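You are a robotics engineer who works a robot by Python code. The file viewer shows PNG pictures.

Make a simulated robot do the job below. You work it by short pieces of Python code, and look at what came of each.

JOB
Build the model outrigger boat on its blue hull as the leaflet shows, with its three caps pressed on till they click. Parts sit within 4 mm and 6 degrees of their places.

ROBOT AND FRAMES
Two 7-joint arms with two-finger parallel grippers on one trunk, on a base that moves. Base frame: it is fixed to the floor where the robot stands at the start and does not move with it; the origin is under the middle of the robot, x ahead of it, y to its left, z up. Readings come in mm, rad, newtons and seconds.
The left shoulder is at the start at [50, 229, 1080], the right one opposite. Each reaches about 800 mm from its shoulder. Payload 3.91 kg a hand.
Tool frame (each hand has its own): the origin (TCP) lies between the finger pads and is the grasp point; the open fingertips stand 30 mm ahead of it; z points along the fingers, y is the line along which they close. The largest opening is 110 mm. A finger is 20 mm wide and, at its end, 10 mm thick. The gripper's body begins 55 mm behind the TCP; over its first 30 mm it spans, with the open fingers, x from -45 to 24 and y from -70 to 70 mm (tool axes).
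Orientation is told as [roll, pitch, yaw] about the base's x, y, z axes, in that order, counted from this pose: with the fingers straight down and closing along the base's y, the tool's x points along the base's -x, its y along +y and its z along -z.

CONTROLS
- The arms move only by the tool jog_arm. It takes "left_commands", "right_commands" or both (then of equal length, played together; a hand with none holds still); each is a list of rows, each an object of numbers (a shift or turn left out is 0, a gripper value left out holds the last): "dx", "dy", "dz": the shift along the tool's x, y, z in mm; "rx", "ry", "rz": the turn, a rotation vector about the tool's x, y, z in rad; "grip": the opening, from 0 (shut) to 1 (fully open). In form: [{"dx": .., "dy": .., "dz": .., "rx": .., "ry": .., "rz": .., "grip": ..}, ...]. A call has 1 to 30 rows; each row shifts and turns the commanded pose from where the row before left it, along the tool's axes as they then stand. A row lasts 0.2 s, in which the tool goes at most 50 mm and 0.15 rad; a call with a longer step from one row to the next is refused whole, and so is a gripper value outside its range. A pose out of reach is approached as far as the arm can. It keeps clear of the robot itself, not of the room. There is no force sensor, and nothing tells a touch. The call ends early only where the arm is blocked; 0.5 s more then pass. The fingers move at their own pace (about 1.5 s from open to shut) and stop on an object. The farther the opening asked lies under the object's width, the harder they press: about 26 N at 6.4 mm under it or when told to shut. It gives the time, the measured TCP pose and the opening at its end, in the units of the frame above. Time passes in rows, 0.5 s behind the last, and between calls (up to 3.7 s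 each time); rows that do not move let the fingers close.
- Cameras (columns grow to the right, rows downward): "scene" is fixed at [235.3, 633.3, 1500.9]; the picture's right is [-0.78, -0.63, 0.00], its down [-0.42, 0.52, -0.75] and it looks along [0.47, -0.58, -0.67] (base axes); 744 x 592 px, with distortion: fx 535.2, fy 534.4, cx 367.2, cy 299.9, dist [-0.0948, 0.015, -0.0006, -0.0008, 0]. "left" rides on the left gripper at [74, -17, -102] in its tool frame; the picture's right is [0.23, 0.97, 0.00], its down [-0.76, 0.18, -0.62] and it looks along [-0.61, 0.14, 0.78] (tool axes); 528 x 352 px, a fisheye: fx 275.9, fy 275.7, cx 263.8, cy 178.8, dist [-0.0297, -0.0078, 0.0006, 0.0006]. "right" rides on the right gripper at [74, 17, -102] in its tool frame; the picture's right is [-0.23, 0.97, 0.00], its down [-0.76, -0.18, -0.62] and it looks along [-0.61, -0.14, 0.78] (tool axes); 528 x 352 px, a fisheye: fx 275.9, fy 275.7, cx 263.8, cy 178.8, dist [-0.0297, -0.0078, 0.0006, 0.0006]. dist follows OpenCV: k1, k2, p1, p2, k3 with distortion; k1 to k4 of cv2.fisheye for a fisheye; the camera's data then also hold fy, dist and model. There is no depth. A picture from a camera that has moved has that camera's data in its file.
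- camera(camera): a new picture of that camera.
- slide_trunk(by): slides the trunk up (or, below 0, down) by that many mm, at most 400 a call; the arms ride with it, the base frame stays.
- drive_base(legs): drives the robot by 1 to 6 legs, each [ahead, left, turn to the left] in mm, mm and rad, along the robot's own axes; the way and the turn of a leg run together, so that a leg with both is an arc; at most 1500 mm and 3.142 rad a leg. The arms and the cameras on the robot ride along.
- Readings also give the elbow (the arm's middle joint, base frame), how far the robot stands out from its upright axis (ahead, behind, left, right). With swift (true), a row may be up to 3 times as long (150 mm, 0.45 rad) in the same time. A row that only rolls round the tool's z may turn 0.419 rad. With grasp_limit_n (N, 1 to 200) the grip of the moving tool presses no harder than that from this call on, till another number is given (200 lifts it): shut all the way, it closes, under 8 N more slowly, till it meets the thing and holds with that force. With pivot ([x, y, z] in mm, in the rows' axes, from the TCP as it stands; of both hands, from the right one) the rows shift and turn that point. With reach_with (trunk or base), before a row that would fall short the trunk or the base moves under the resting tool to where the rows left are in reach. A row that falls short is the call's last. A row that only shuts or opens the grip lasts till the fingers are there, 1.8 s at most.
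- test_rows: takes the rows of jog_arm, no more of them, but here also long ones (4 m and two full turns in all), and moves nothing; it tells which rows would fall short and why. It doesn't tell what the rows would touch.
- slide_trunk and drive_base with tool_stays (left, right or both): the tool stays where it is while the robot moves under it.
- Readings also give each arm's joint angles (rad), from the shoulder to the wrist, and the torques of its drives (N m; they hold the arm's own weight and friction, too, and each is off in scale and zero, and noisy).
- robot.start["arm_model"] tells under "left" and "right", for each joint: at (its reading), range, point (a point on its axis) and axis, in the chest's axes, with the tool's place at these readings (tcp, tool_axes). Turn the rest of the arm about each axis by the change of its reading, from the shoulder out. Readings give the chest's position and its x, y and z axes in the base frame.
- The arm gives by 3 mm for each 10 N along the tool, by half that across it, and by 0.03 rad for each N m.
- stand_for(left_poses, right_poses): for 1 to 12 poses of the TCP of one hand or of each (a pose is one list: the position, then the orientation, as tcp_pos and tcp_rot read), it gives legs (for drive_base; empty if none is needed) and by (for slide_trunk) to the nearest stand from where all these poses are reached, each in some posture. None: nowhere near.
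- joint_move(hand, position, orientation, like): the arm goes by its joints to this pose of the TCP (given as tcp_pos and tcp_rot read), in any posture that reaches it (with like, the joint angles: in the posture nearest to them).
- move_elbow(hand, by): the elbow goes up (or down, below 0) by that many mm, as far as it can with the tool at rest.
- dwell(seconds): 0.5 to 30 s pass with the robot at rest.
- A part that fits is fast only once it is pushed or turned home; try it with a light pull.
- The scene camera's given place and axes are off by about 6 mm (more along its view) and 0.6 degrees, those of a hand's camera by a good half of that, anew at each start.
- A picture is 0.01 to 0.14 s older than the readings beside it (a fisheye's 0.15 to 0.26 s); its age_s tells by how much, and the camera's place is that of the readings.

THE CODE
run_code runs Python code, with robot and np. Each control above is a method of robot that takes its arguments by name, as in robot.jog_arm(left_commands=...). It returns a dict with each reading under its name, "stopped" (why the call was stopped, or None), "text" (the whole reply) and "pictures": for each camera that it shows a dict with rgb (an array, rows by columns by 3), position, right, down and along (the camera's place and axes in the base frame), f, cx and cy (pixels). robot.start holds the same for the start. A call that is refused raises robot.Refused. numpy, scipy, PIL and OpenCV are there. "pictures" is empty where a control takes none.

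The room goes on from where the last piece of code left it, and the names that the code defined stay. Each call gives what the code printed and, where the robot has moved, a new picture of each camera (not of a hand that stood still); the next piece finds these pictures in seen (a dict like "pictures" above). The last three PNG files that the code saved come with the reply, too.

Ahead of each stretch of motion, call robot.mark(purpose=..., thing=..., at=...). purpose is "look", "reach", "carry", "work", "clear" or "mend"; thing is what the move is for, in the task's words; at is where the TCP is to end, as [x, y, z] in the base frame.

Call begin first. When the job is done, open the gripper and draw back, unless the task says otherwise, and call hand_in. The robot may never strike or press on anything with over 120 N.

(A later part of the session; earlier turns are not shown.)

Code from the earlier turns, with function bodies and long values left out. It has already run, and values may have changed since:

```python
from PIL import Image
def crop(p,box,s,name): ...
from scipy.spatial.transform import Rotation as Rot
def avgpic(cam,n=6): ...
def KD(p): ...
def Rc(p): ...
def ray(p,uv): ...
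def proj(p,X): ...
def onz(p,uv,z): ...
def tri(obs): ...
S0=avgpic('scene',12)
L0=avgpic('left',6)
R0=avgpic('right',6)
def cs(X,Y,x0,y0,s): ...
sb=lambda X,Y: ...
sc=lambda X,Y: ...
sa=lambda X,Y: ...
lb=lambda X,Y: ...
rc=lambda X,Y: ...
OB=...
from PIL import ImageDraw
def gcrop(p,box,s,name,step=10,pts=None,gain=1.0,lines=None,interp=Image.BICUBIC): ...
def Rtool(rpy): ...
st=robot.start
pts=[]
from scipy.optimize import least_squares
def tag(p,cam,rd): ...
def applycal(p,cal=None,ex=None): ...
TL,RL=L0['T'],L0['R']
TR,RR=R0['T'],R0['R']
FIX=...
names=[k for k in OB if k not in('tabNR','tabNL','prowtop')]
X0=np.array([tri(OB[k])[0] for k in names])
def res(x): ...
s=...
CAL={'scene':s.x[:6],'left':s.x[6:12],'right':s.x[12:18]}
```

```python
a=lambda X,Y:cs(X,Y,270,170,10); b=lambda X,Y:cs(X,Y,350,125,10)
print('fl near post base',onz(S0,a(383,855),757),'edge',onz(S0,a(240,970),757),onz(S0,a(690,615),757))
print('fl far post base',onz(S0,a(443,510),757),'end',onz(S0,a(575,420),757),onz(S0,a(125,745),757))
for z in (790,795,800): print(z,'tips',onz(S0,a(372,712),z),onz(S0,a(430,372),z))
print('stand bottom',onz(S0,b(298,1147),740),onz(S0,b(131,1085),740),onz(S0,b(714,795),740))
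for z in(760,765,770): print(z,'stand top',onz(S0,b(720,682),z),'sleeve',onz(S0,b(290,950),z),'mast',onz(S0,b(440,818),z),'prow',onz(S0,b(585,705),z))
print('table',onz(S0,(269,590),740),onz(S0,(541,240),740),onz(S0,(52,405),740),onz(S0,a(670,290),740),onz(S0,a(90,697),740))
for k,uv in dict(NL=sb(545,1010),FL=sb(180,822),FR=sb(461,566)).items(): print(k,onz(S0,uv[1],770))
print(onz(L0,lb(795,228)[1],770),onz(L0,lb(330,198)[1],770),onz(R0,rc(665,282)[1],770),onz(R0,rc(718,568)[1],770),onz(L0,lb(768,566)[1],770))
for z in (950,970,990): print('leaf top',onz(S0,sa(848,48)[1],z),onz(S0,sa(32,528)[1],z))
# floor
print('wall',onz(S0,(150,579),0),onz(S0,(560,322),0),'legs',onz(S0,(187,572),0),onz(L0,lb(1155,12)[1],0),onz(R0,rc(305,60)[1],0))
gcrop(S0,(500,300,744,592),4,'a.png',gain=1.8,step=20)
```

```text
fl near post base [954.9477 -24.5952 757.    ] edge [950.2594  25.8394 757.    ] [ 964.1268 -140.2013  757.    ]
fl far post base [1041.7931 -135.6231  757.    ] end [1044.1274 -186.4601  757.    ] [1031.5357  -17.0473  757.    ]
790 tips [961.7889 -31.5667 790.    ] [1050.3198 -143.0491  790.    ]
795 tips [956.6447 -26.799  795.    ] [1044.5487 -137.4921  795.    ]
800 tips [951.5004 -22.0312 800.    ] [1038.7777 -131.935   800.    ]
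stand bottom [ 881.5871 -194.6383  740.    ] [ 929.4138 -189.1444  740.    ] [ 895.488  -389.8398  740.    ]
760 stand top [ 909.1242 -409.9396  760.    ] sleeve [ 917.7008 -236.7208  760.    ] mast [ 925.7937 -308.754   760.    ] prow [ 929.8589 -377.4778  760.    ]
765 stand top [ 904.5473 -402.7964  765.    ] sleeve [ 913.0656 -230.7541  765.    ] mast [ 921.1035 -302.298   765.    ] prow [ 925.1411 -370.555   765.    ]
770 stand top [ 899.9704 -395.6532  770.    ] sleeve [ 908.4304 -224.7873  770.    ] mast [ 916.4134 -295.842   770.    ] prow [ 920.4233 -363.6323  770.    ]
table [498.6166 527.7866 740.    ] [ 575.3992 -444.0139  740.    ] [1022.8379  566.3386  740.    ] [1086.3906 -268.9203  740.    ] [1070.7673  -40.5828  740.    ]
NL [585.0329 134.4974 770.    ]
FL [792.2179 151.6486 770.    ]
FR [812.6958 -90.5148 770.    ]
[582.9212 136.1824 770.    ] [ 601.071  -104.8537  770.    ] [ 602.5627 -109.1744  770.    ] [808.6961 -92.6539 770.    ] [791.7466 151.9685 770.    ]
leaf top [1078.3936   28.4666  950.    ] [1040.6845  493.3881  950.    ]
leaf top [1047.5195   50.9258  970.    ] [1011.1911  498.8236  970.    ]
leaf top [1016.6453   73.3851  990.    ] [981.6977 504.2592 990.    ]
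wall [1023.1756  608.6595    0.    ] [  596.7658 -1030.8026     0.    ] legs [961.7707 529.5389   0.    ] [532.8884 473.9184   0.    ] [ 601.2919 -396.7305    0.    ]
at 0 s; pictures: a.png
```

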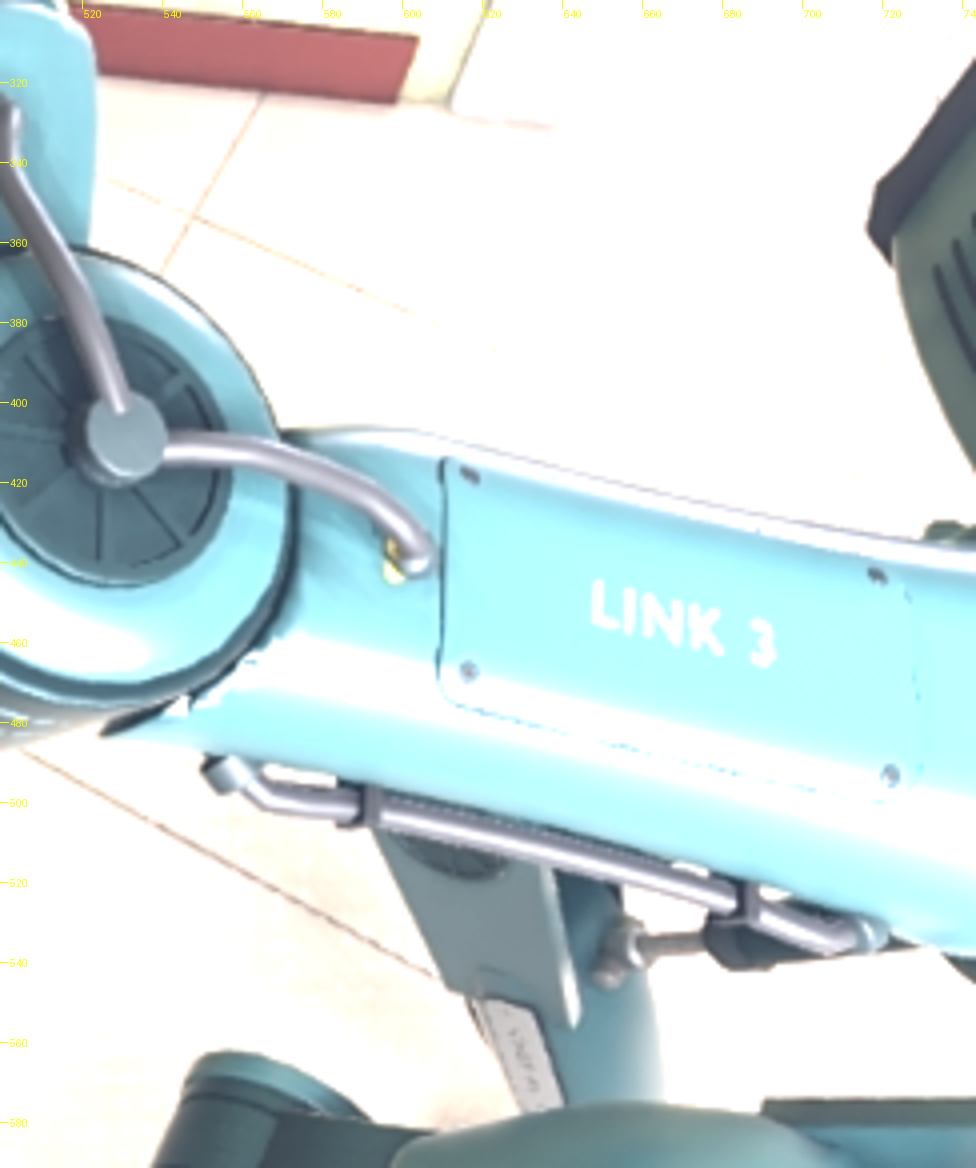

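```python
gcrop(S0,(40,380,320,592),5,'a.png',gain=1.6,step=10)
gcrop(L0,(380,0,528,200),6,'b.png',gain=1.5,step=10)
gcrop(R0,(0,40,260,300),5,'c.png',gain=1.0,step=10)
```

```text
at 0 s; pictures: a.png, b.png, c.png
```

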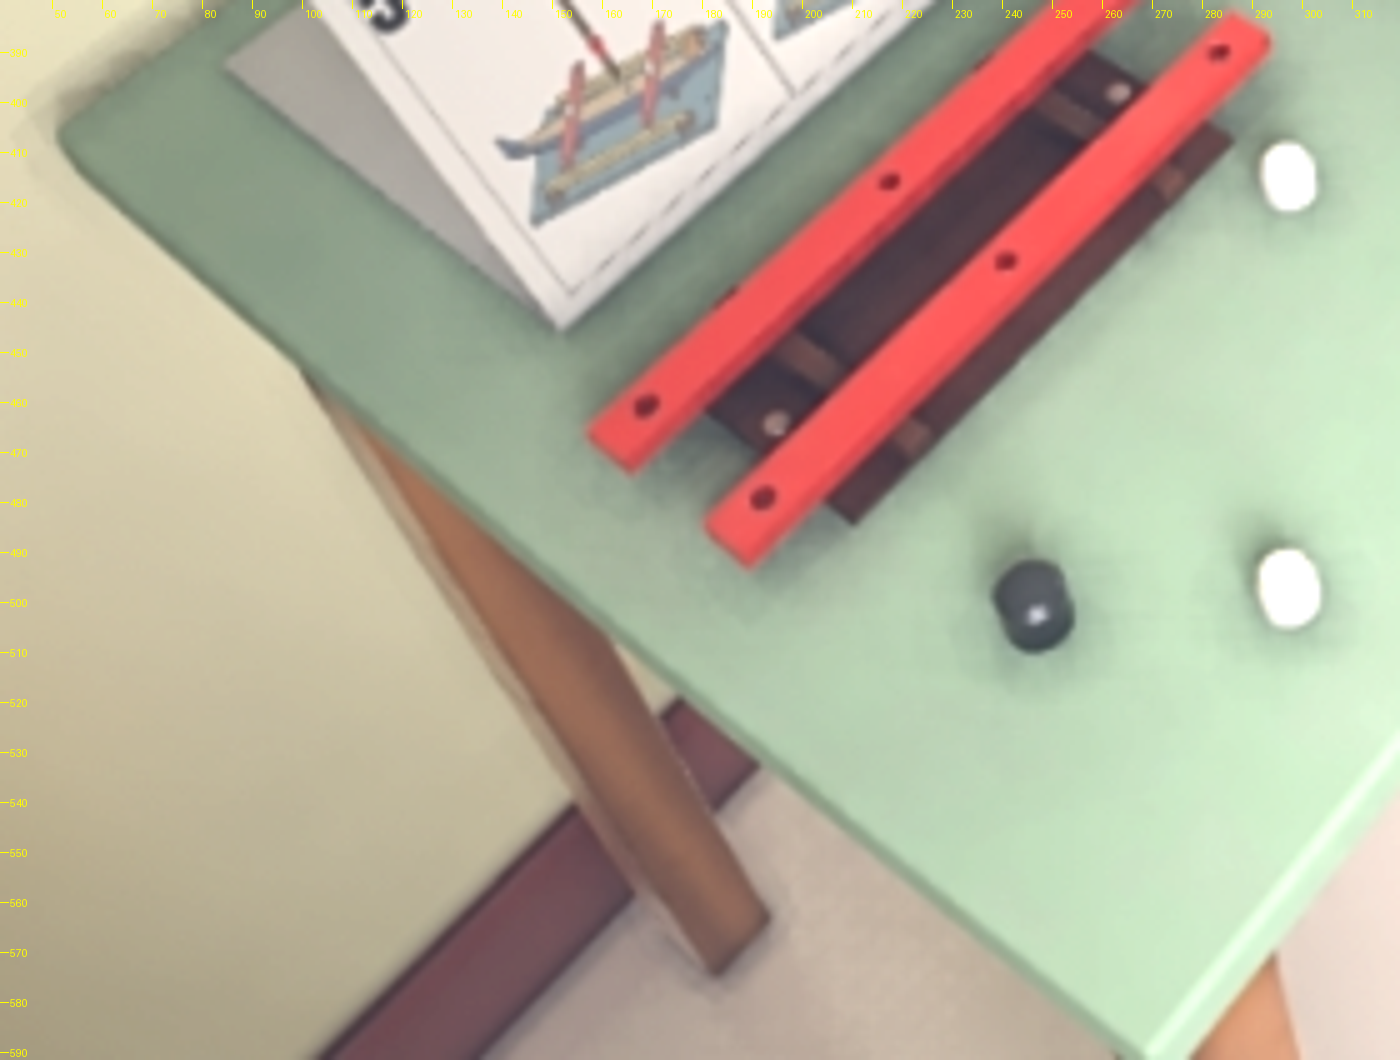

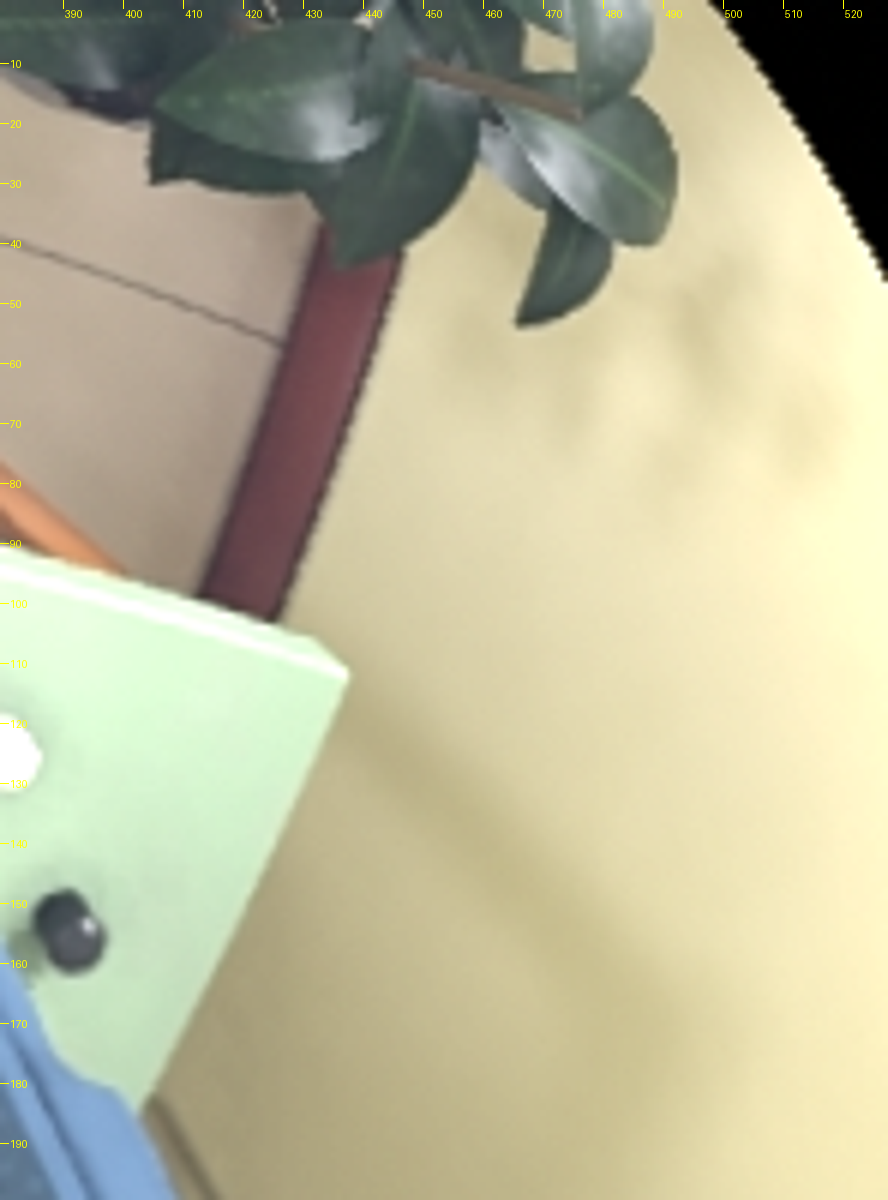

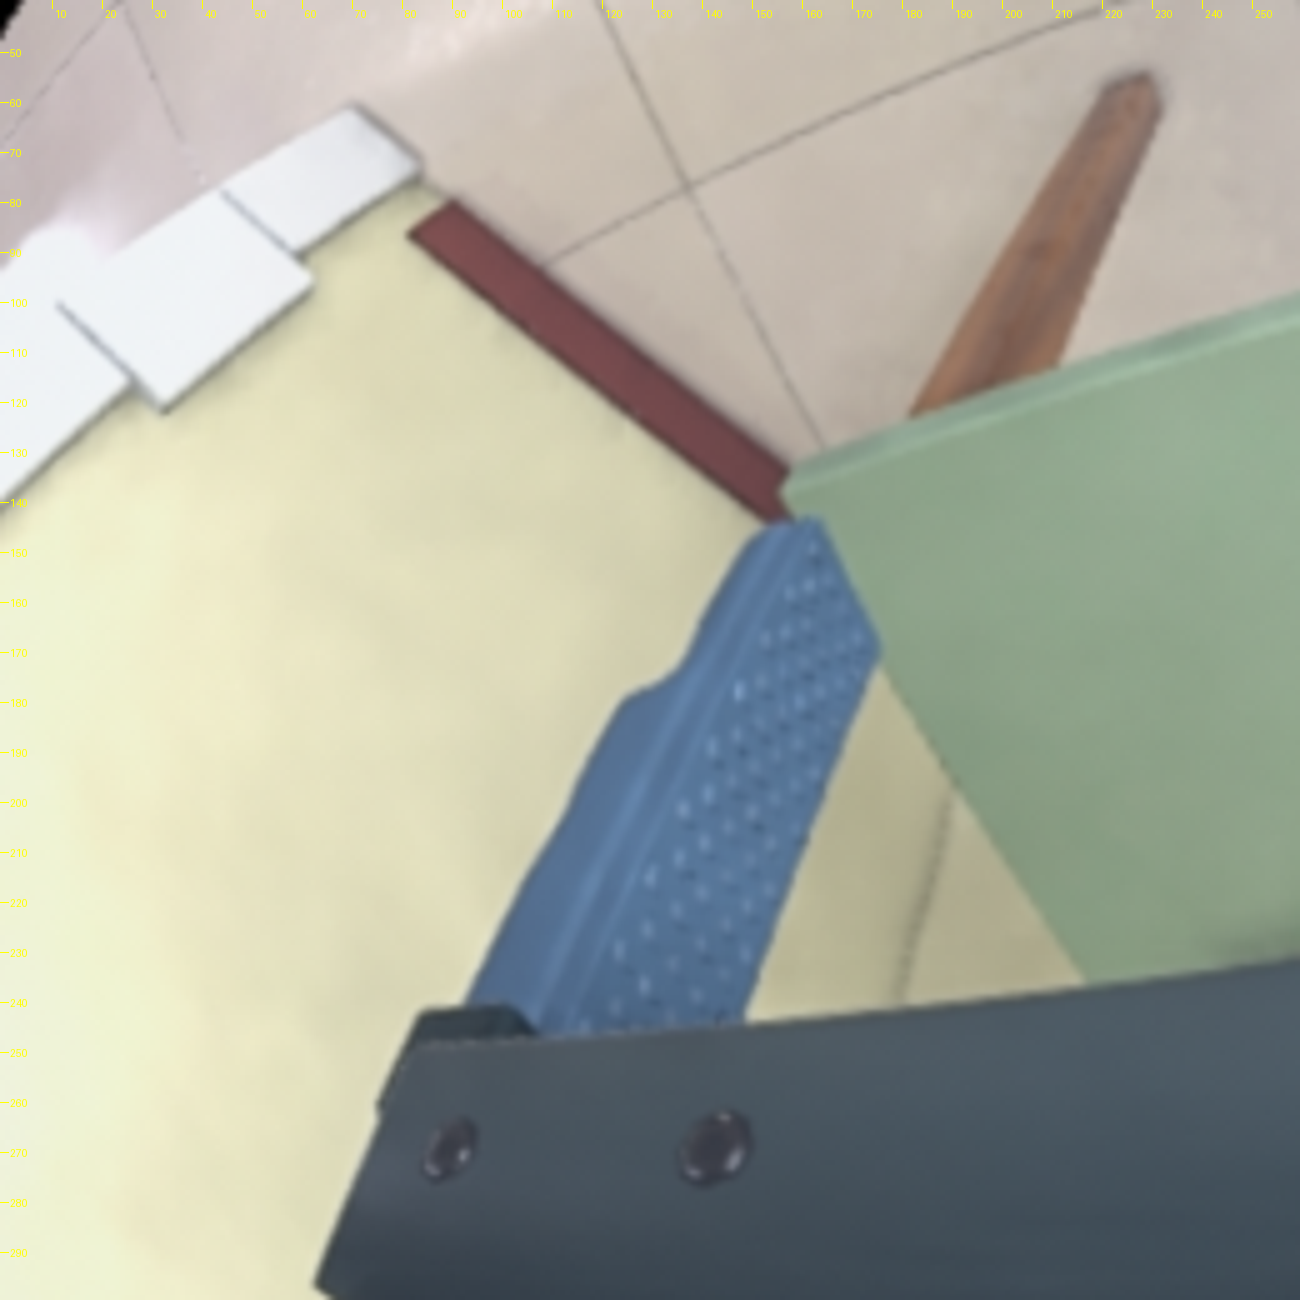

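```python
th=np.radians(4.5); EX=np.array([np.cos(th),np.sin(th),0]); EY=np.array([-np.sin(th),np.cos(th),0]); EZ=np.array([0,0,1.])
C0=np.array([697.3,22.1,0])
K=lambda X:np.round([(X-C0)@EX,(X-C0)@EY,X[2]],1)
for uv in [(135.5,591),(166.5,560),(191,533)]: print('skirt',K(onz(S0,uv,0)))
for z in (80,90,100,110): print(z,K(onz(S0,(102,591),z)),K(onz(S0,(154,540.5),z)))
print('table back',K(onz(S0,(51,406),740)),K(onz(S0,a(670,290),740)),K(onz(S0,a(90,697),740)),'front',K(onz(S0,(269,590),740)),K(onz(S0,(541,240),740)))
print('floats',K(onz(S0,a(383,855),757)),K(onz(S0,a(690,615),757)),K(onz(S0,a(443,510),757)),K(onz(S0,a(125,745),757)),K(onz(S0,a(575,420),757)))
print('left wall',K(onz(L0,(426,57),0)),K(onz(L0,(412,98),0)))
# wall corner: intersect vertical planes
A=[];B=[]
for p,uv in[(S0,(416,125)),(S0,(413,172)),(S0,(421,10)),(R0,(189,202)),(R0,(180,238)),(L0,lb(50,555)[1]),(L0,lb(85,505)[1])]:
    d=ray(p,uv); n=np.array([-d[1],d[0]]); n/=np.linalg.norm(n); A.append(n);B.append(n@p['position'][:2])
c=np.linalg.lstsq(np.array(A),np.array(B),rcond=None)[0]; print('corner',c,K(np.r_[c,0]))
for k,X in zip(names,s.x[18:].reshape(-1,3)): print(k,K(X))
AM=robot.start['arm_model']
def fk(h,q):
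    m=AM[h]; R=np.eye(3); t=np.zeros(3); P=[];Ax=[]
    for i in range(7):
        p=np.array(m['point'][i]); ax=np.array(m['axis'][i]); ax=ax/np.linalg.norm(ax)
        P.append(R@p+t); Ax.append(R@ax)
        Ri=Rot.from_rotvec(ax*(q[i]-m['at'][i])).as_matrix()
        t=R@(p-Ri@p)+t; R=R@Ri
    return R@np.array(m['tcp'])+t, R@np.array(m['tool_axes']).T, np.array(P),np.array(Ax)
def ik(h,T,R,q0,base=(0,0,0),zc=1080,margin=.08):
    Rb=Rot.from_euler('z',base[2]).as_matrix(); Tc=Rb.T@(np.array(T)-[base[0],base[1],zc]); Rc_=Rb.T@R
    rg=np.array(AM[h]['range']); lo,hi=rg[:,0]+margin,rg[:,1]-margin
    q0=np.clip(q0,lo+1e-3,hi-1e-3)
    def f(q):
        t,r,_,_=fk(h,q); return np.r_[t-Tc,200*Rot.from_matrix(r@Rc_.T).as_rotvec(),.5*(q-q0)]
    s=least_squares(f,q0,bounds=(lo,hi),max_nfev=60); P=fk(h,s.x)[2]
    return s.x,np.linalg.norm(s.fun[:6]),(Rb@P.T).T+[base[0],base[1],zc]
```

```text
skirt [377.4 604.2   0. ]
skirt [374.7 496.7   0. ]
skirt [377.9 401.7   0. ]
80 [404.6 659.7  80. ] [401.2 490.   80. ]
90 [398.8 659.7  90. ] [395.5 491.2  90. ]
100 [393.1 659.7 100. ] [389.7 492.3 100. ]
110 [387.3 659.6 110. ] [384.  493.5 110. ]
table back [366.7 519.4 740. ] [ 365.1 -320.7  740. ] [367.4 -91.8 740. ] front [-158.4  519.7  740. ] [-158.1 -455.1  740. ]
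floats [253.2 -66.8 757. ] [ 253.3 -182.7  757. ] [ 331.1 -184.3  757. ] [330.1 -65.3 757. ] [ 329.4 -235.1  757. ]
left wall [-205.2  951.2    0. ] [ 24.4 951.8   0. ]
corner [1152.1364 -723.6471] [ 394.9 -779.1    0. ]
scrA [-60.8 155.2 754.7]
scrB [ 60.1 154.7 754.5]
scrC [  60.9 -154.4  754.7]
scrD [ -60.  -155.3  754.8]
bowhole [  -1.  -150.   803.2]
bowtip [   0.7 -198.3  798.2]
cornNL [-128.4  168.7  751.1]
cornNR [-129.  -168.4  751.2]
cornFL [128.6 169.1 751.3]
cornFR [ 129.7 -168.3  751.2]
b1h1 [ 38.2 260.3 761.7]
b1h2 [ 38.1 365.7 761.8]
b2h1 [ 92.5 260.3 761.6]
b2h2 [ 92.5 365.5 761.7]
w1 [ -8.6 279.9 749. ]
w2 [-105.2  395.7  749. ]
blk [-48.5 444.7 751. ]
masttip [ 192.9 -332.9  963.9]
mastcollar [ 197.5 -339.3  808.7]
pegS_top [  3.1  74.6 821.5]
pegB_top [  1.9 -78.4 821.2]
leafBR [151.3  44.2 745.2]
leafBL [148.3 463.4 745.3]
at 0 s; pictures: none, as the robot has not moved
```

```python
RK=np.array([EX,EY,EZ]).T
Wd=lambda x,y,z:C0+RK@np.array([x,y,z],float)
def onplane(p,uv,P,n):
    d=ray(p,uv); t=((np.array(P)-p['position'])@n)/(d@n); return p['position']+d*np.array(t)[...,None]
for nm,uv in dict(sailtop=a(672,105),sailbot=a(712,742),slvtop=b(285,470),slvbot=b(285,950),masttip=b(463,95),mastsh=b(461,148),collar=b(444,665),mastbot=b(440,818),prowb=b(570,712),prowt=b(615,500),prowt2=b(665,520)).items():
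    print(nm,K(onplane(S0,uv,Wd(197,0,0),EX)))
for uv in[(615,510),(630,580),(640,560),(717,355),(730,400),(544,580)]: print(uv,[onplane(S0,uv,(0,y,0),np.array([0,1.,0])).round() for y in(-80,0,80)])
# gripper body front edge
for uv in[(78,248),(458,194),(64,296),(485,252)]:
    print(R0['R'].T@(onplane(R0,uv,R0['T']+R0['R']@[0,0,-55],R0['R'][:,2])-R0['T']),R0['R'].T@(onplane(R0,uv,R0['T']+R0['R']@[24,0,0],R0['R'][:,0])-R0['T']))
def rpy(R): return Rot.from_matrix(R@np.diag([-1.,1,-1])).as_euler('xyz')
def RT(yaw=0,tilt=0,tx=0):
    # yaw (deg) in kit frame; tilt (deg): fingertips lean toward kit +x ; tx: fingertips lean toward kit +y
    return RK@Rot.from_euler('x',tx,degrees=True).as_matrix()@Rot.from_euler('y',-tilt,degrees=True).as_matrix()@Rot.from_euler('z',yaw,degrees=True).as_matrix()@np.diag([-1.,1,-1])
pose=lambda T,R:[float(v) for v in np.r_[T,rpy(R)]]
for x in(253,330,380,430,480):
    for tl in(0,15):
        try:
            r=robot.stand_for(right_poses=[pose(Wd(x,-108,772),RT(90,tl))]); print(x,tl,r['text'] if r else r)
        except Exception as e: print(x,tl,e)
```

```text
sailtop [ 197.  -113.1  946. ]
sailbot [ 197.  -118.   781.3]
slvtop [ 197.  -266.4  897.1]
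slvbot [ 197.  -269.4  764.1]
masttip [ 197.  -338.5  961.9]
mastsh [ 197.  -338.4  948.7]
collar [ 197.  -339.1  810.7]
mastbot [ 197.  -339.9  765.8]
prowb [ 197.  -402.8  765.8]
prowt [ 197.  -420.1  820.2]
prowt2 [ 197.  -447.2  802.2]
(615, 510) [array([153., -80., 443.]), array([162.,   0., 560.]), array([172.,  80., 677.])]
(630, 580) [array([ 41., -80., 230.]), array([ 63.,   0., 370.]), array([ 84.,  80., 511.])]
(640, 560) [array([ 54., -80., 327.]), array([ 74.,   0., 457.]), array([ 94.,  80., 586.])]
(717, 355) [array([156., -80., 927.]), array([164.,   0., 990.]), array([ 173.,   80., 1053.])]
(730, 400) [array([106., -80., 858.]), array([120.,   0., 929.]), array([ 134.,   80., 1000.])]
(544, 580) [array([196., -80., -27.]), array([201.,   0., 142.]), array([205.,  80., 311.])]
[ 20.3608 -57.6568 -55.    ] [ 24.     -51.9672 -58.239 ]
[ 18.6165  60.4017 -55.    ] [ 24.      56.0862 -59.6278]
[ -19.2372 -113.0354  -55.    ] [ 24.     -48.6126 -76.3465]
[-21.6574  89.3015 -55.    ] [ 24.      54.3933 -76.9441]
253 0 legs: [[375.0, 150.0, 0.0], [0.0, 0.0, 0.262]]
by: 0.0
253 15 legs: [[375.0, 150.0, 0.0]]
by: -100.0
330 0 legs: [[300.0, 0.0, 0.0], [0.0, 0.0, 1.047]]
by: -100.0
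330 15 legs: [[375.0, 150.0, 0.0], [0.0, 0.0, 0.262]]
by: -100.0
380 0 legs: [[300.0, 0.0, 0.0], [0.0, 0.0, 1.047]]
by: -100.0
380 15 legs: [[300.0, 0.0, 0.0], [0.0, 0.0, 1.047]]
by: -100.0
430 0 legs: None
by: None
430 15 legs: [[300.0, 0.0, 0.0], [0.0, 0.0, 1.047]]
by: -100.0
480 0 legs: None
by: None
480 15 legs: None
by: None
at 0 s; pictures: scene
```

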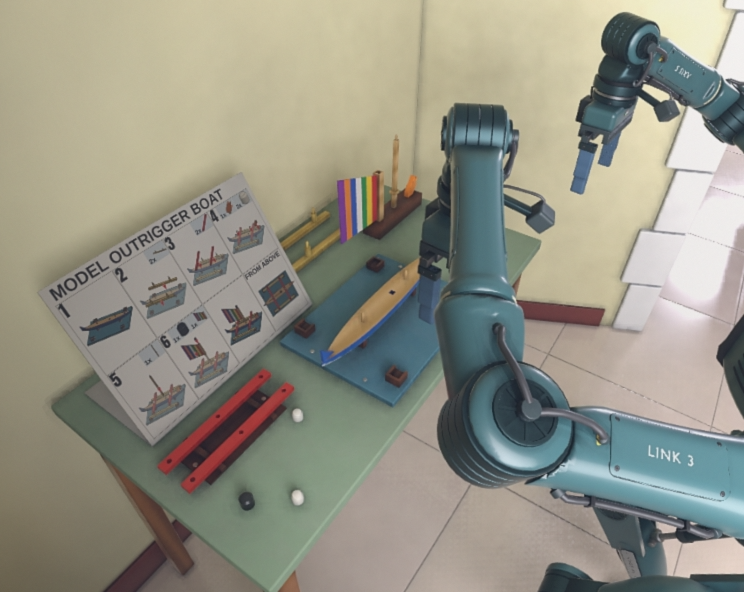

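```python
LP=[pose(Wd(325,-70,772),RT(90,12)),pose(Wd(253,-80,772),RT(90,0,-10)),pose(Wd(-105,60,790),RT(90,0,-10)),pose(Wd(105,38,790),RT(90,0)),
    pose(Wd(92,366,780),RT(90)),pose(Wd(0,-76,830),RT(0)),pose(Wd(-105,396,775),RT(0)),pose(Wd(0,-30,1020),RT(0))]
RP=[pose(Wd(197,-339,960),RT(0)),pose(Wd(197,-415,820),RT(0)),pose(Wd(0,-150,850),RT(0)),pose(Wd(0,-30,1130),RT(90))]
for L,R in[(LP[:1],None),(LP,None),(LP,RP)]:
    kw={'left_poses':L}
    if R: kw['right_poses']=R
    print(robot.stand_for(**kw)['text'])
qL=np.array(AM['left']['at']); qR=np.array(AM['right']['at'])
for base in[(375,-75,0),(375,-75,-.1),(360,-75,-.17)]:
  for zc in(1080,1030):
    print(base,zc)
    for P in LP:
        q,e,J=ik('left',P[:3],Rtool(P[3:]),qL,base,zc); print('  ',K(np.array(P[:3])),round(e,1),q.round(2),'elb',K(J[3]),'wr',K(J[5]))
```

```text
legs: [[300.0, 0.0, 0.0], [0.0, 0.0, -1.047]]
by: 0.0
legs: [[300.0, -225.0, 0.0], [0.0, 0.0, -0.524]]
by: 0.0
legs: None
by: None
(375, -75, 0) 1080
   [325. -70. 772.] 0.0 [ 1.37 -0.07 -1.62  0.46 -1.76  1.21 -0.91] elb [  35.8   86.5 1017.3] wr [285.5 -70.  957.9]
   [253. -80. 772.] 0.0 [ 1.32  0.16 -1.52  0.92 -1.65  1.3  -0.76] elb [  40.2  160.3 1004.8] wr [253.  -47.  959.1]
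   [-105.   60.  790.] 40.8 [ 0.28  0.68 -0.73  2.43 -2.18  1.93 -0.3 ] elb [-164.5  331.3  844.8] wr [-55.  77. 962.]
   [105.  38. 790.] 0.0 [ 1.23  0.69 -1.48  1.86 -1.85  1.53 -0.33] elb [ -9.3 315.4 998.3] wr [105.  38. 980.]
   [ 92. 366. 780.] 0.0 [ 1.38  1.44 -1.71  1.73 -1.65  1.25 -1.19] elb [-179.5  452.3 1066. ] wr [ 92. 366. 970.]
   [  0. -76. 830.] 0.0 [ 1.37  0.37 -1.58  2.04 -1.78  1.58 -1.39] elb [  35.6  222.5 1019.8] wr [   0.  -76. 1020.]
   [-105.  396.  775.] 0.0 [ 1.43  2.08 -1.93  2.21 -1.81  1.15 -2.9 ] elb [-373.7  442.1 1091.5] wr [-105.  396.  965.]
   [  -0.  -30. 1020.] 0.0 [ 1.82  0.51 -1.37  2.08 -1.22  1.74 -1.44] elb [  19.1  264.7 1154.1] wr [   0.  -30. 1210.]
(375, -75, 0) 1030
   [325. -70. 772.] 0.0 [ 1.45 -0.01 -1.59  0.6  -1.76  1.3  -0.85] elb [ 43.4 105.  991.9] wr [285.5 -70.  957.9]
   [253. -80. 772.] 0.0 [ 1.4   0.19 -1.5   0.99 -1.61  1.38 -0.71] elb [ 45.  169.1 979.9] wr [253.  -47.  959.1]
   [-105.   60.  790.] 54.4 [ 0.63  0.73 -0.86  2.43 -1.84  1.93 -0.09] elb [-94.7 336.5 842.6] wr [-35.6  68.5 965.5]
   [105.  38. 790.] 0.0 [ 1.36  0.7  -1.48  1.9  -1.73  1.58 -0.3 ] elb [ -3.1 318.5 980.3] wr [105.  38. 980.]
   [ 92. 366. 780.] 0.0 [ 1.47  1.48 -1.66  1.77 -1.62  1.39 -1.2 ] elb [-190.   455.2 1023.7] wr [ 92. 366. 970.]
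   [  0. -76. 830.] 0.0 [ 1.49  0.37 -1.52  2.06 -1.63  1.62 -1.37] elb [  40.9  221.5 1005.6] wr [   0.  -76. 1020.]
   [-105.  396.  775.] 0.1 [ 1.12  2.13 -1.57  2.26 -1.63  1.13 -2.92] elb [-373.2  435.2 1094.9] wr [-105.   395.9  965. ]
   [  -0.  -30. 1020.] 0.0 [ 1.93  0.49 -1.34  1.99 -1.1   1.79 -1.47] elb [  10.6  260.9 1134.9] wr [   0.  -30. 1210.]
(375, -75, -0.1) 1080
   [325. -70. 772.] 0.0 [ 1.35  0.18 -1.57  0.77 -1.86  1.25 -0.74] elb [  63.6  125.2 1013.1] wr [285.5 -70.  957.9]
   [253. -80. 772.] 0.0 [ 1.3   0.35 -1.49  1.09 -1.68  1.3  -0.66] elb [  59.7  179.2 1002.1] wr [253.  -47.  959.1]
   [-105.   60.  790.] 56.1 [ 0.16  0.72 -0.61  2.43 -2.16  1.93 -0.3 ] elb [-150.6  327.7  844.9] wr [-36.8  71.8 954. ]
   [105.  38. 790.] 0.0 [ 1.23  0.84 -1.48  1.96 -1.85  1.5  -0.27] elb [   6.3  320.7 1006.3] wr [105.  38. 980.]
   [ 92. 366. 780.] 0.0 [ 1.43  1.61 -1.79  1.79 -1.65  1.22 -1.2 ] elb [-177.2  449.3 1074.7] wr [ 92. 366. 970.]
   [  0. -76. 830.] 0.0 [ 1.35  0.48 -1.57  2.13 -1.79  1.59 -1.32] elb [  56.3  219.3 1018.8] wr [   0.  -76. 1020.]
   [-105.  396.  775.] 0.0 [ 1.18  2.21 -1.84  2.22 -1.75  0.96 -2.92] elb [-347.7  429.9 1139.1] wr [-105.  396.  965.]
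   [  -0.  -30. 1020.] 0.0 [ 1.84  0.62 -1.38  2.16 -1.19  1.73 -1.38] elb [  38.8  262.7 1153.6] wr [   0.  -30. 1210.]
(375, -75, -0.1) 1030
   [325. -70. 772.] 0.0 [ 1.43  0.21 -1.54  0.86 -1.83  1.34 -0.72] elb [ 68.5 136.  987.2] wr [285.5 -70.  957.9]
   [253. -80. 772.] 0.0 [ 1.39  0.37 -1.48  1.16 -1.63  1.38 -0.63] elb [ 64.3 186.3 977.3] wr [253.  -47.  959.1]
   [-105.   60.  790.] 70.8 [ 0.53  0.8  -0.76  2.43 -1.81  1.93 -0.08] elb [-75.9 331.8 842.9] wr [-15.1  61.4 959.4]
   [105.  38. 790.] 0.0 [ 1.36  0.85 -1.49  2.   -1.73  1.56 -0.25] elb [ 11.3 323.6 986. ] wr [105.  38. 980.]
   [ 92. 366. 780.] 0.0 [ 1.52  1.66 -1.71  1.84 -1.62  1.38 -1.21] elb [-190.3  451.8 1027.5] wr [ 92. 366. 970.]
   [  0. -76. 830.] 0.0 [ 1.48  0.48 -1.52  2.15 -1.63  1.63 -1.3 ] elb [  61.9  217.8 1004.8] wr [   0.  -76. 1020.]
   [-105.  396.  775.] 6.0 [ 0.82  2.29 -1.52  2.3  -1.57  0.86 -2.92] elb [-330.1  411.8 1160.5] wr [-103.9  389.3  963.8]
   [  -0.  -30. 1020.] 0.0 [ 1.95  0.6  -1.34  2.07 -1.07  1.8  -1.41] elb [  30.5  259.2 1133.8] wr [   0.  -30. 1210.]
(360, -75, -0.17) 1080
   [325. -70. 772.] 0.0 [ 1.35  0.26 -1.55  0.8  -1.85  1.25 -0.74] elb [  64.   125.5 1013.5] wr [285.5 -70.  957.9]
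   [253. -80. 772.] 0.0 [ 1.3   0.43 -1.49  1.11 -1.67  1.29 -0.66] elb [  59.6  178.7 1004.2] wr [253.  -47.  959.1]
   [-105.   60.  790.] 57.3 [ 0.06  0.73 -0.46  2.43 -2.15  1.93 -0.33] elb [-158.3  325.9  845.1] wr [-34.7  74.1 953.1]
   [105.  38. 790.] 0.0 [ 1.24  0.92 -1.5   1.96 -1.83  1.47 -0.27] elb [   5.5  319.5 1015.2] wr [105.  38. 980.]
   [ 92. 366. 780.] 0.0 [ 1.45  1.68 -1.82  1.78 -1.63  1.21 -1.22] elb [-177.9  443.9 1077. ] wr [ 92. 366. 970.]
   [  0. -76. 830.] 0.0 [ 1.35  0.57 -1.56  2.14 -1.78  1.58 -1.32] elb [  55.3  219.5 1021.7] wr [   0.  -76. 1020.]
   [-105.  396.  775.] 0.0 [ 1.02  2.24 -1.81  2.2  -1.7   0.84 -2.92] elb [-325.   424.6 1167.9] wr [-105.   395.9  965. ]
   [  -0.  -30. 1020.] 0.0 [ 1.84  0.71 -1.38  2.17 -1.19  1.75 -1.38] elb [  38.   261.8 1148.7] wr [   0.  -30. 1210.]
(360, -75, -0.17) 1030
   [325. -70. 772.] 0.0 [ 1.43  0.3  -1.53  0.88 -1.83  1.34 -0.72] elb [ 68.6 136.  987.3] wr [285.5 -70.  957.9]
   [253. -80. 772.] 0.0 [ 1.38  0.46 -1.48  1.17 -1.63  1.37 -0.63] elb [ 63.8 185.8 978.8] wr [253.  -47.  959.1]
   [-105.   60.  790.] 72.1 [ 0.43  0.85 -0.62  2.43 -1.8   1.93 -0.11] elb [-83.7 332.4 842.7] wr [-12.4  64.2 958.5]
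   [105.  38. 790.] 0.0 [ 1.37  0.94 -1.5   2.   -1.71  1.54 -0.26] elb [  8.9 322.6 992.1] wr [105.  38. 980.]
   [ 92. 366. 780.] 0.0 [ 1.54  1.73 -1.73  1.82 -1.61  1.38 -1.23] elb [-191.9  446.4 1027.7] wr [ 92. 366. 970.]
   [  0. -76. 830.] 0.0 [ 1.48  0.57 -1.51  2.16 -1.63  1.62 -1.3 ] elb [  60.4  218.1 1005.8] wr [   0.  -76. 1020.]
   [-105.  396.  775.] 8.2 [ 0.85  2.34 -1.58  2.29 -1.57  0.85 -2.92] elb [-327.5  405.8 1162.9] wr [-103.6  386.7  963.3]
   [  -0.  -30. 1020.] 0.0 [ 1.95  0.68 -1.34  2.08 -1.07  1.82 -1.4 ] elb [  31.1  257.5 1127.8] wr [   0.  -30. 1210.]
at 0 s; pictures: scene
```

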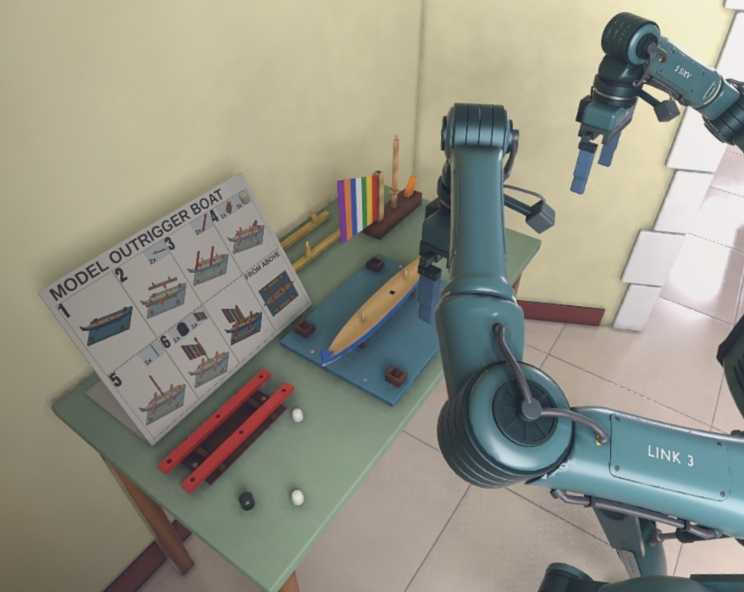

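```python
def probe(base,zc=1080):
    Rb=Rot.from_euler('z',base[2]).as_matrix(); out={}
    for h,sg in(('left',1),('right',-1)):
        L=[]
        for az in(0,45,90,115):
            w=np.array([50+575*np.cos(np.radians(az)),sg*(229+575*np.sin(np.radians(az))),zc-190])
            L.append(pose(Rb@w+[base[0],base[1],0],Rb@Rot.from_euler('z',sg*az,degrees=True).as_matrix()@np.diag([-1.,1,-1])))
        out[h+'_poses']=L
    return robot.stand_for(**out)['text'].replace('\n',' ')
for base in[(225,0,0),(300,0,0),(375,0,0),(450,0,0),(375,-75,0),(375,-150,0),(375,-75,-.262),(375,-150,-.262),(300,-150,-.262),(375,-150,-.524),(375,-225,-.262),(450,-75,0)]:
    print(base,probe(base,1180))
```

```text
(225, 0, 0) legs: [[225.0, 0.0, 0.0]] by: 100.0
(300, 0, 0) legs: [[300.0, 0.0, 0.0]] by: 100.0
(375, 0, 0) legs: None by: None
(450, 0, 0) legs: None by: None
(375, -75, 0) legs: None by: None
(375, -150, 0) legs: None by: None
(375, -75, -0.262) legs: None by: None
(375, -150, -0.262) legs: None by: None
(300, -150, -0.262) legs: [[300.0, -150.0, 0.0], [0.0, 0.0, -0.262]] by: 100.0
(375, -150, -0.524) legs: None by: None
(375, -225, -0.262) legs: None by: None
(450, -75, 0) legs: None by: None
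at 0 s; pictures: scene
```

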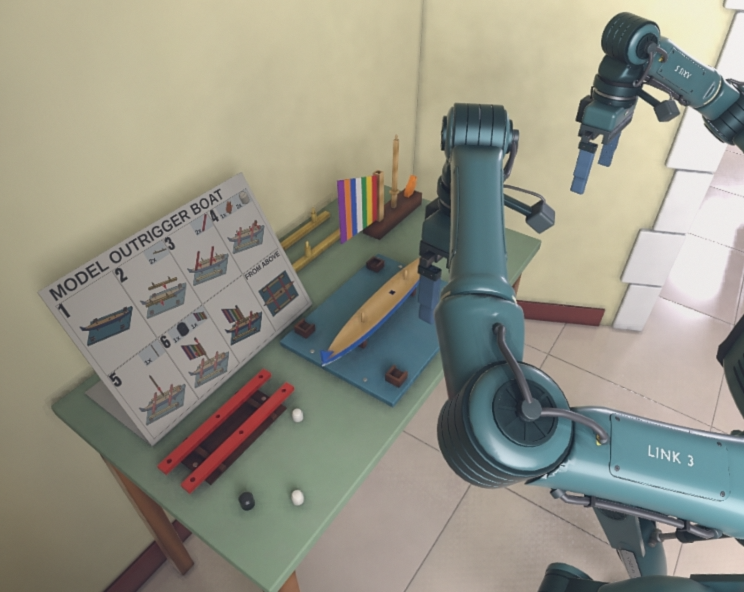

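```python
for zc in(980,1080,1180):
  for base in[(375,150,0),(375,75,0),(375,0,0),(375,-75,0),(375,-150,0),(375,-75,-.262),(375,-150,-.262),(375,-150,-.524),(375,0,-.262),(450,0,0),(300,-225,-.524)]:
    print(zc,base,probe(base,zc))
```

```text
980 (375, 150, 0) legs: [[375.0, 150.0, 0.0]] by: -100.0
980 (375, 75, 0) legs: [[375.0, 75.0, 0.0]] by: -100.0
980 (375, 0, 0) legs: [[375.0, 0.0, 0.0]] by: -100.0
980 (375, -75, 0) legs: [[375.0, -75.0, 0.0]] by: -100.0
980 (375, -150, 0) legs: [[375.0, -150.0, 0.0]] by: -100.0
980 (375, -75, -0.262) legs: None by: None
980 (375, -150, -0.262) legs: [[375.0, -150.0, 0.0], [0.0, 0.0, -0.262]] by: -100.0
980 (375, -150, -0.524) legs: None by: None
980 (375, 0, -0.262) legs: None by: None
980 (450, 0, 0) legs: None by: None
980 (300, -225, -0.524) legs: [[300.0, -225.0, 0.0], [0.0, 0.0, -0.524]] by: -100.0
1080 (375, 150, 0) legs: [[375.0, 150.0, 0.0]] by: 0.0
1080 (375, 75, 0) legs: [[375.0, 75.0, 0.0]] by: 0.0
1080 (375, 0, 0) legs: [[375.0, 0.0, 0.0]] by: 0.0
1080 (375, -75, 0) legs: [[375.0, -75.0, 0.0]] by: 0.0
1080 (375, -150, 0) legs: [[375.0, -150.0, 0.0]] by: 0.0
1080 (375, -75, -0.262) legs: None by: None
1080 (375, -150, -0.262) legs: [[375.0, -150.0, 0.0], [0.0, 0.0, -0.262]] by: 0.0
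1080 (375, -150, -0.524) legs: None by: None
1080 (375, 0, -0.262) legs: None by: None
1080 (450, 0, 0) legs: None by: None
1080 (300, -225, -0.524) legs: [[300.0, -225.0, 0.0], [0.0, 0.0, -0.524]] by: 0.0
1180 (375, 150, 0) legs: None by: None
1180 (375, 75, 0) legs: None by: None
1180 (375, 0, 0) legs: None by: None
1180 (375, -75, 0) legs: None by: None
1180 (375, -150, 0) legs: None by: None
1180 (375, -75, -0.262) legs: None by: None
1180 (375, -150, -0.262) legs: None by: None
1180 (375, -150, -0.524) legs: None by: None
1180 (375, 0, -0.262) legs: None by: None
1180 (450, 0, 0) legs: None by: None
1180 (300, -225, -0.524) legs: None by: None
at 0 s; pictures: scene
```

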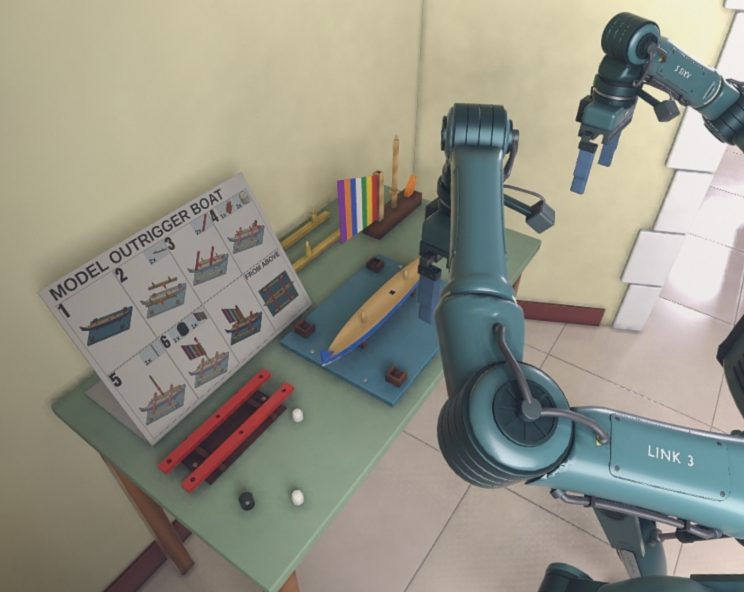

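```python
robot.mark(purpose='reach',thing='far float',at=[854,-14,1068])
r=robot.drive_base(legs=[[362,-92,-0.14]])
print(r['text'])
RD=r
PICS={'S0':S0,'L0':L0,'R0':R0}
def snap(cam,name,n=5):
    global RD
    rs=[robot.camera(camera=cam) for i in range(n)]
    p=dict(rs[-1]['pictures'][cam]); p['rgb']=np.clip(np.mean([q['pictures'][cam]['rgb'].astype(float) for q in rs],0)+.5,0,255).astype(np.uint8)
    rd=rs[-1] if 'left_tcp_pos' in rs[-1] else RD
    tag(p,cam,rd); applycal(p); PICS[name]=p
    if cam!='scene': print(name,'tcp',K(p['T']),'cam in tool',(p['R'].T@(p['pos0']-p['T'])).round(1),'has readings','left_tcp_pos' in rs[-1])
    return p
L1=snap('left','L1');R1=snap('right','R1');S1=snap('scene','S1')
gcrop(L1,(0,0,528,352),3,'a.png',step=20);gcrop(R1,(0,0,528,352),3,'b.png',step=20)
```

```text
t: 2.6
left_tcp_pos: [845.6, -13.9, 1067.7]
left_tcp_rot: [0.0, 0.0, -0.138]
left_gripper_width: 110.1
left_joint angles: [1.82, 0.613, -1.361, 1.538, -1.365, 1.925, -2.159]
left_joint torques: [10.98, -1.04, 7.05, -1.19, -0.08, 0.16, 0.09]
left_elbow: [706.0, 230.9, 1147.7]
right_tcp_pos: [761.0, -364.8, 1099.4]
right_tcp_rot: [-0.001, 0.002, -0.138]
right_gripper_width: 109.8
right_joint angles: [1.861, 0.696, -1.29, 1.642, -1.29, 2.011, -2.1]
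right_joint torques: [8.64, -1.06, 7.08, -1.22, 0.1, 0.05, 0.1]
right_elbow: [580.3, -564.1, 1158.7]
trunk travel left (down, up): [-300.0, 203.0]
robot x, y, heading: [347.4, -118.4, -0.135]
stands out: [524.0, 295.0, 459.0, 482.0]
chest position: [349.2, -115.9, 1079.9]
chest axes: [[0.9905, -0.1373, -0.0003], [0.1373, 0.9905, 0.0], [0.0003, -0.0001, 1.0]]
L1 tcp [ 145.   -47.5 1067.7] cam in tool [  74.4  -17.8 -102.5] has readings False
R1 tcp [  33.1 -390.7 1099.4] cam in tool [ 74.4  17.4 -99.6] has readings False
at 3 s; pictures: scene, right, left, a.png, b.png
```

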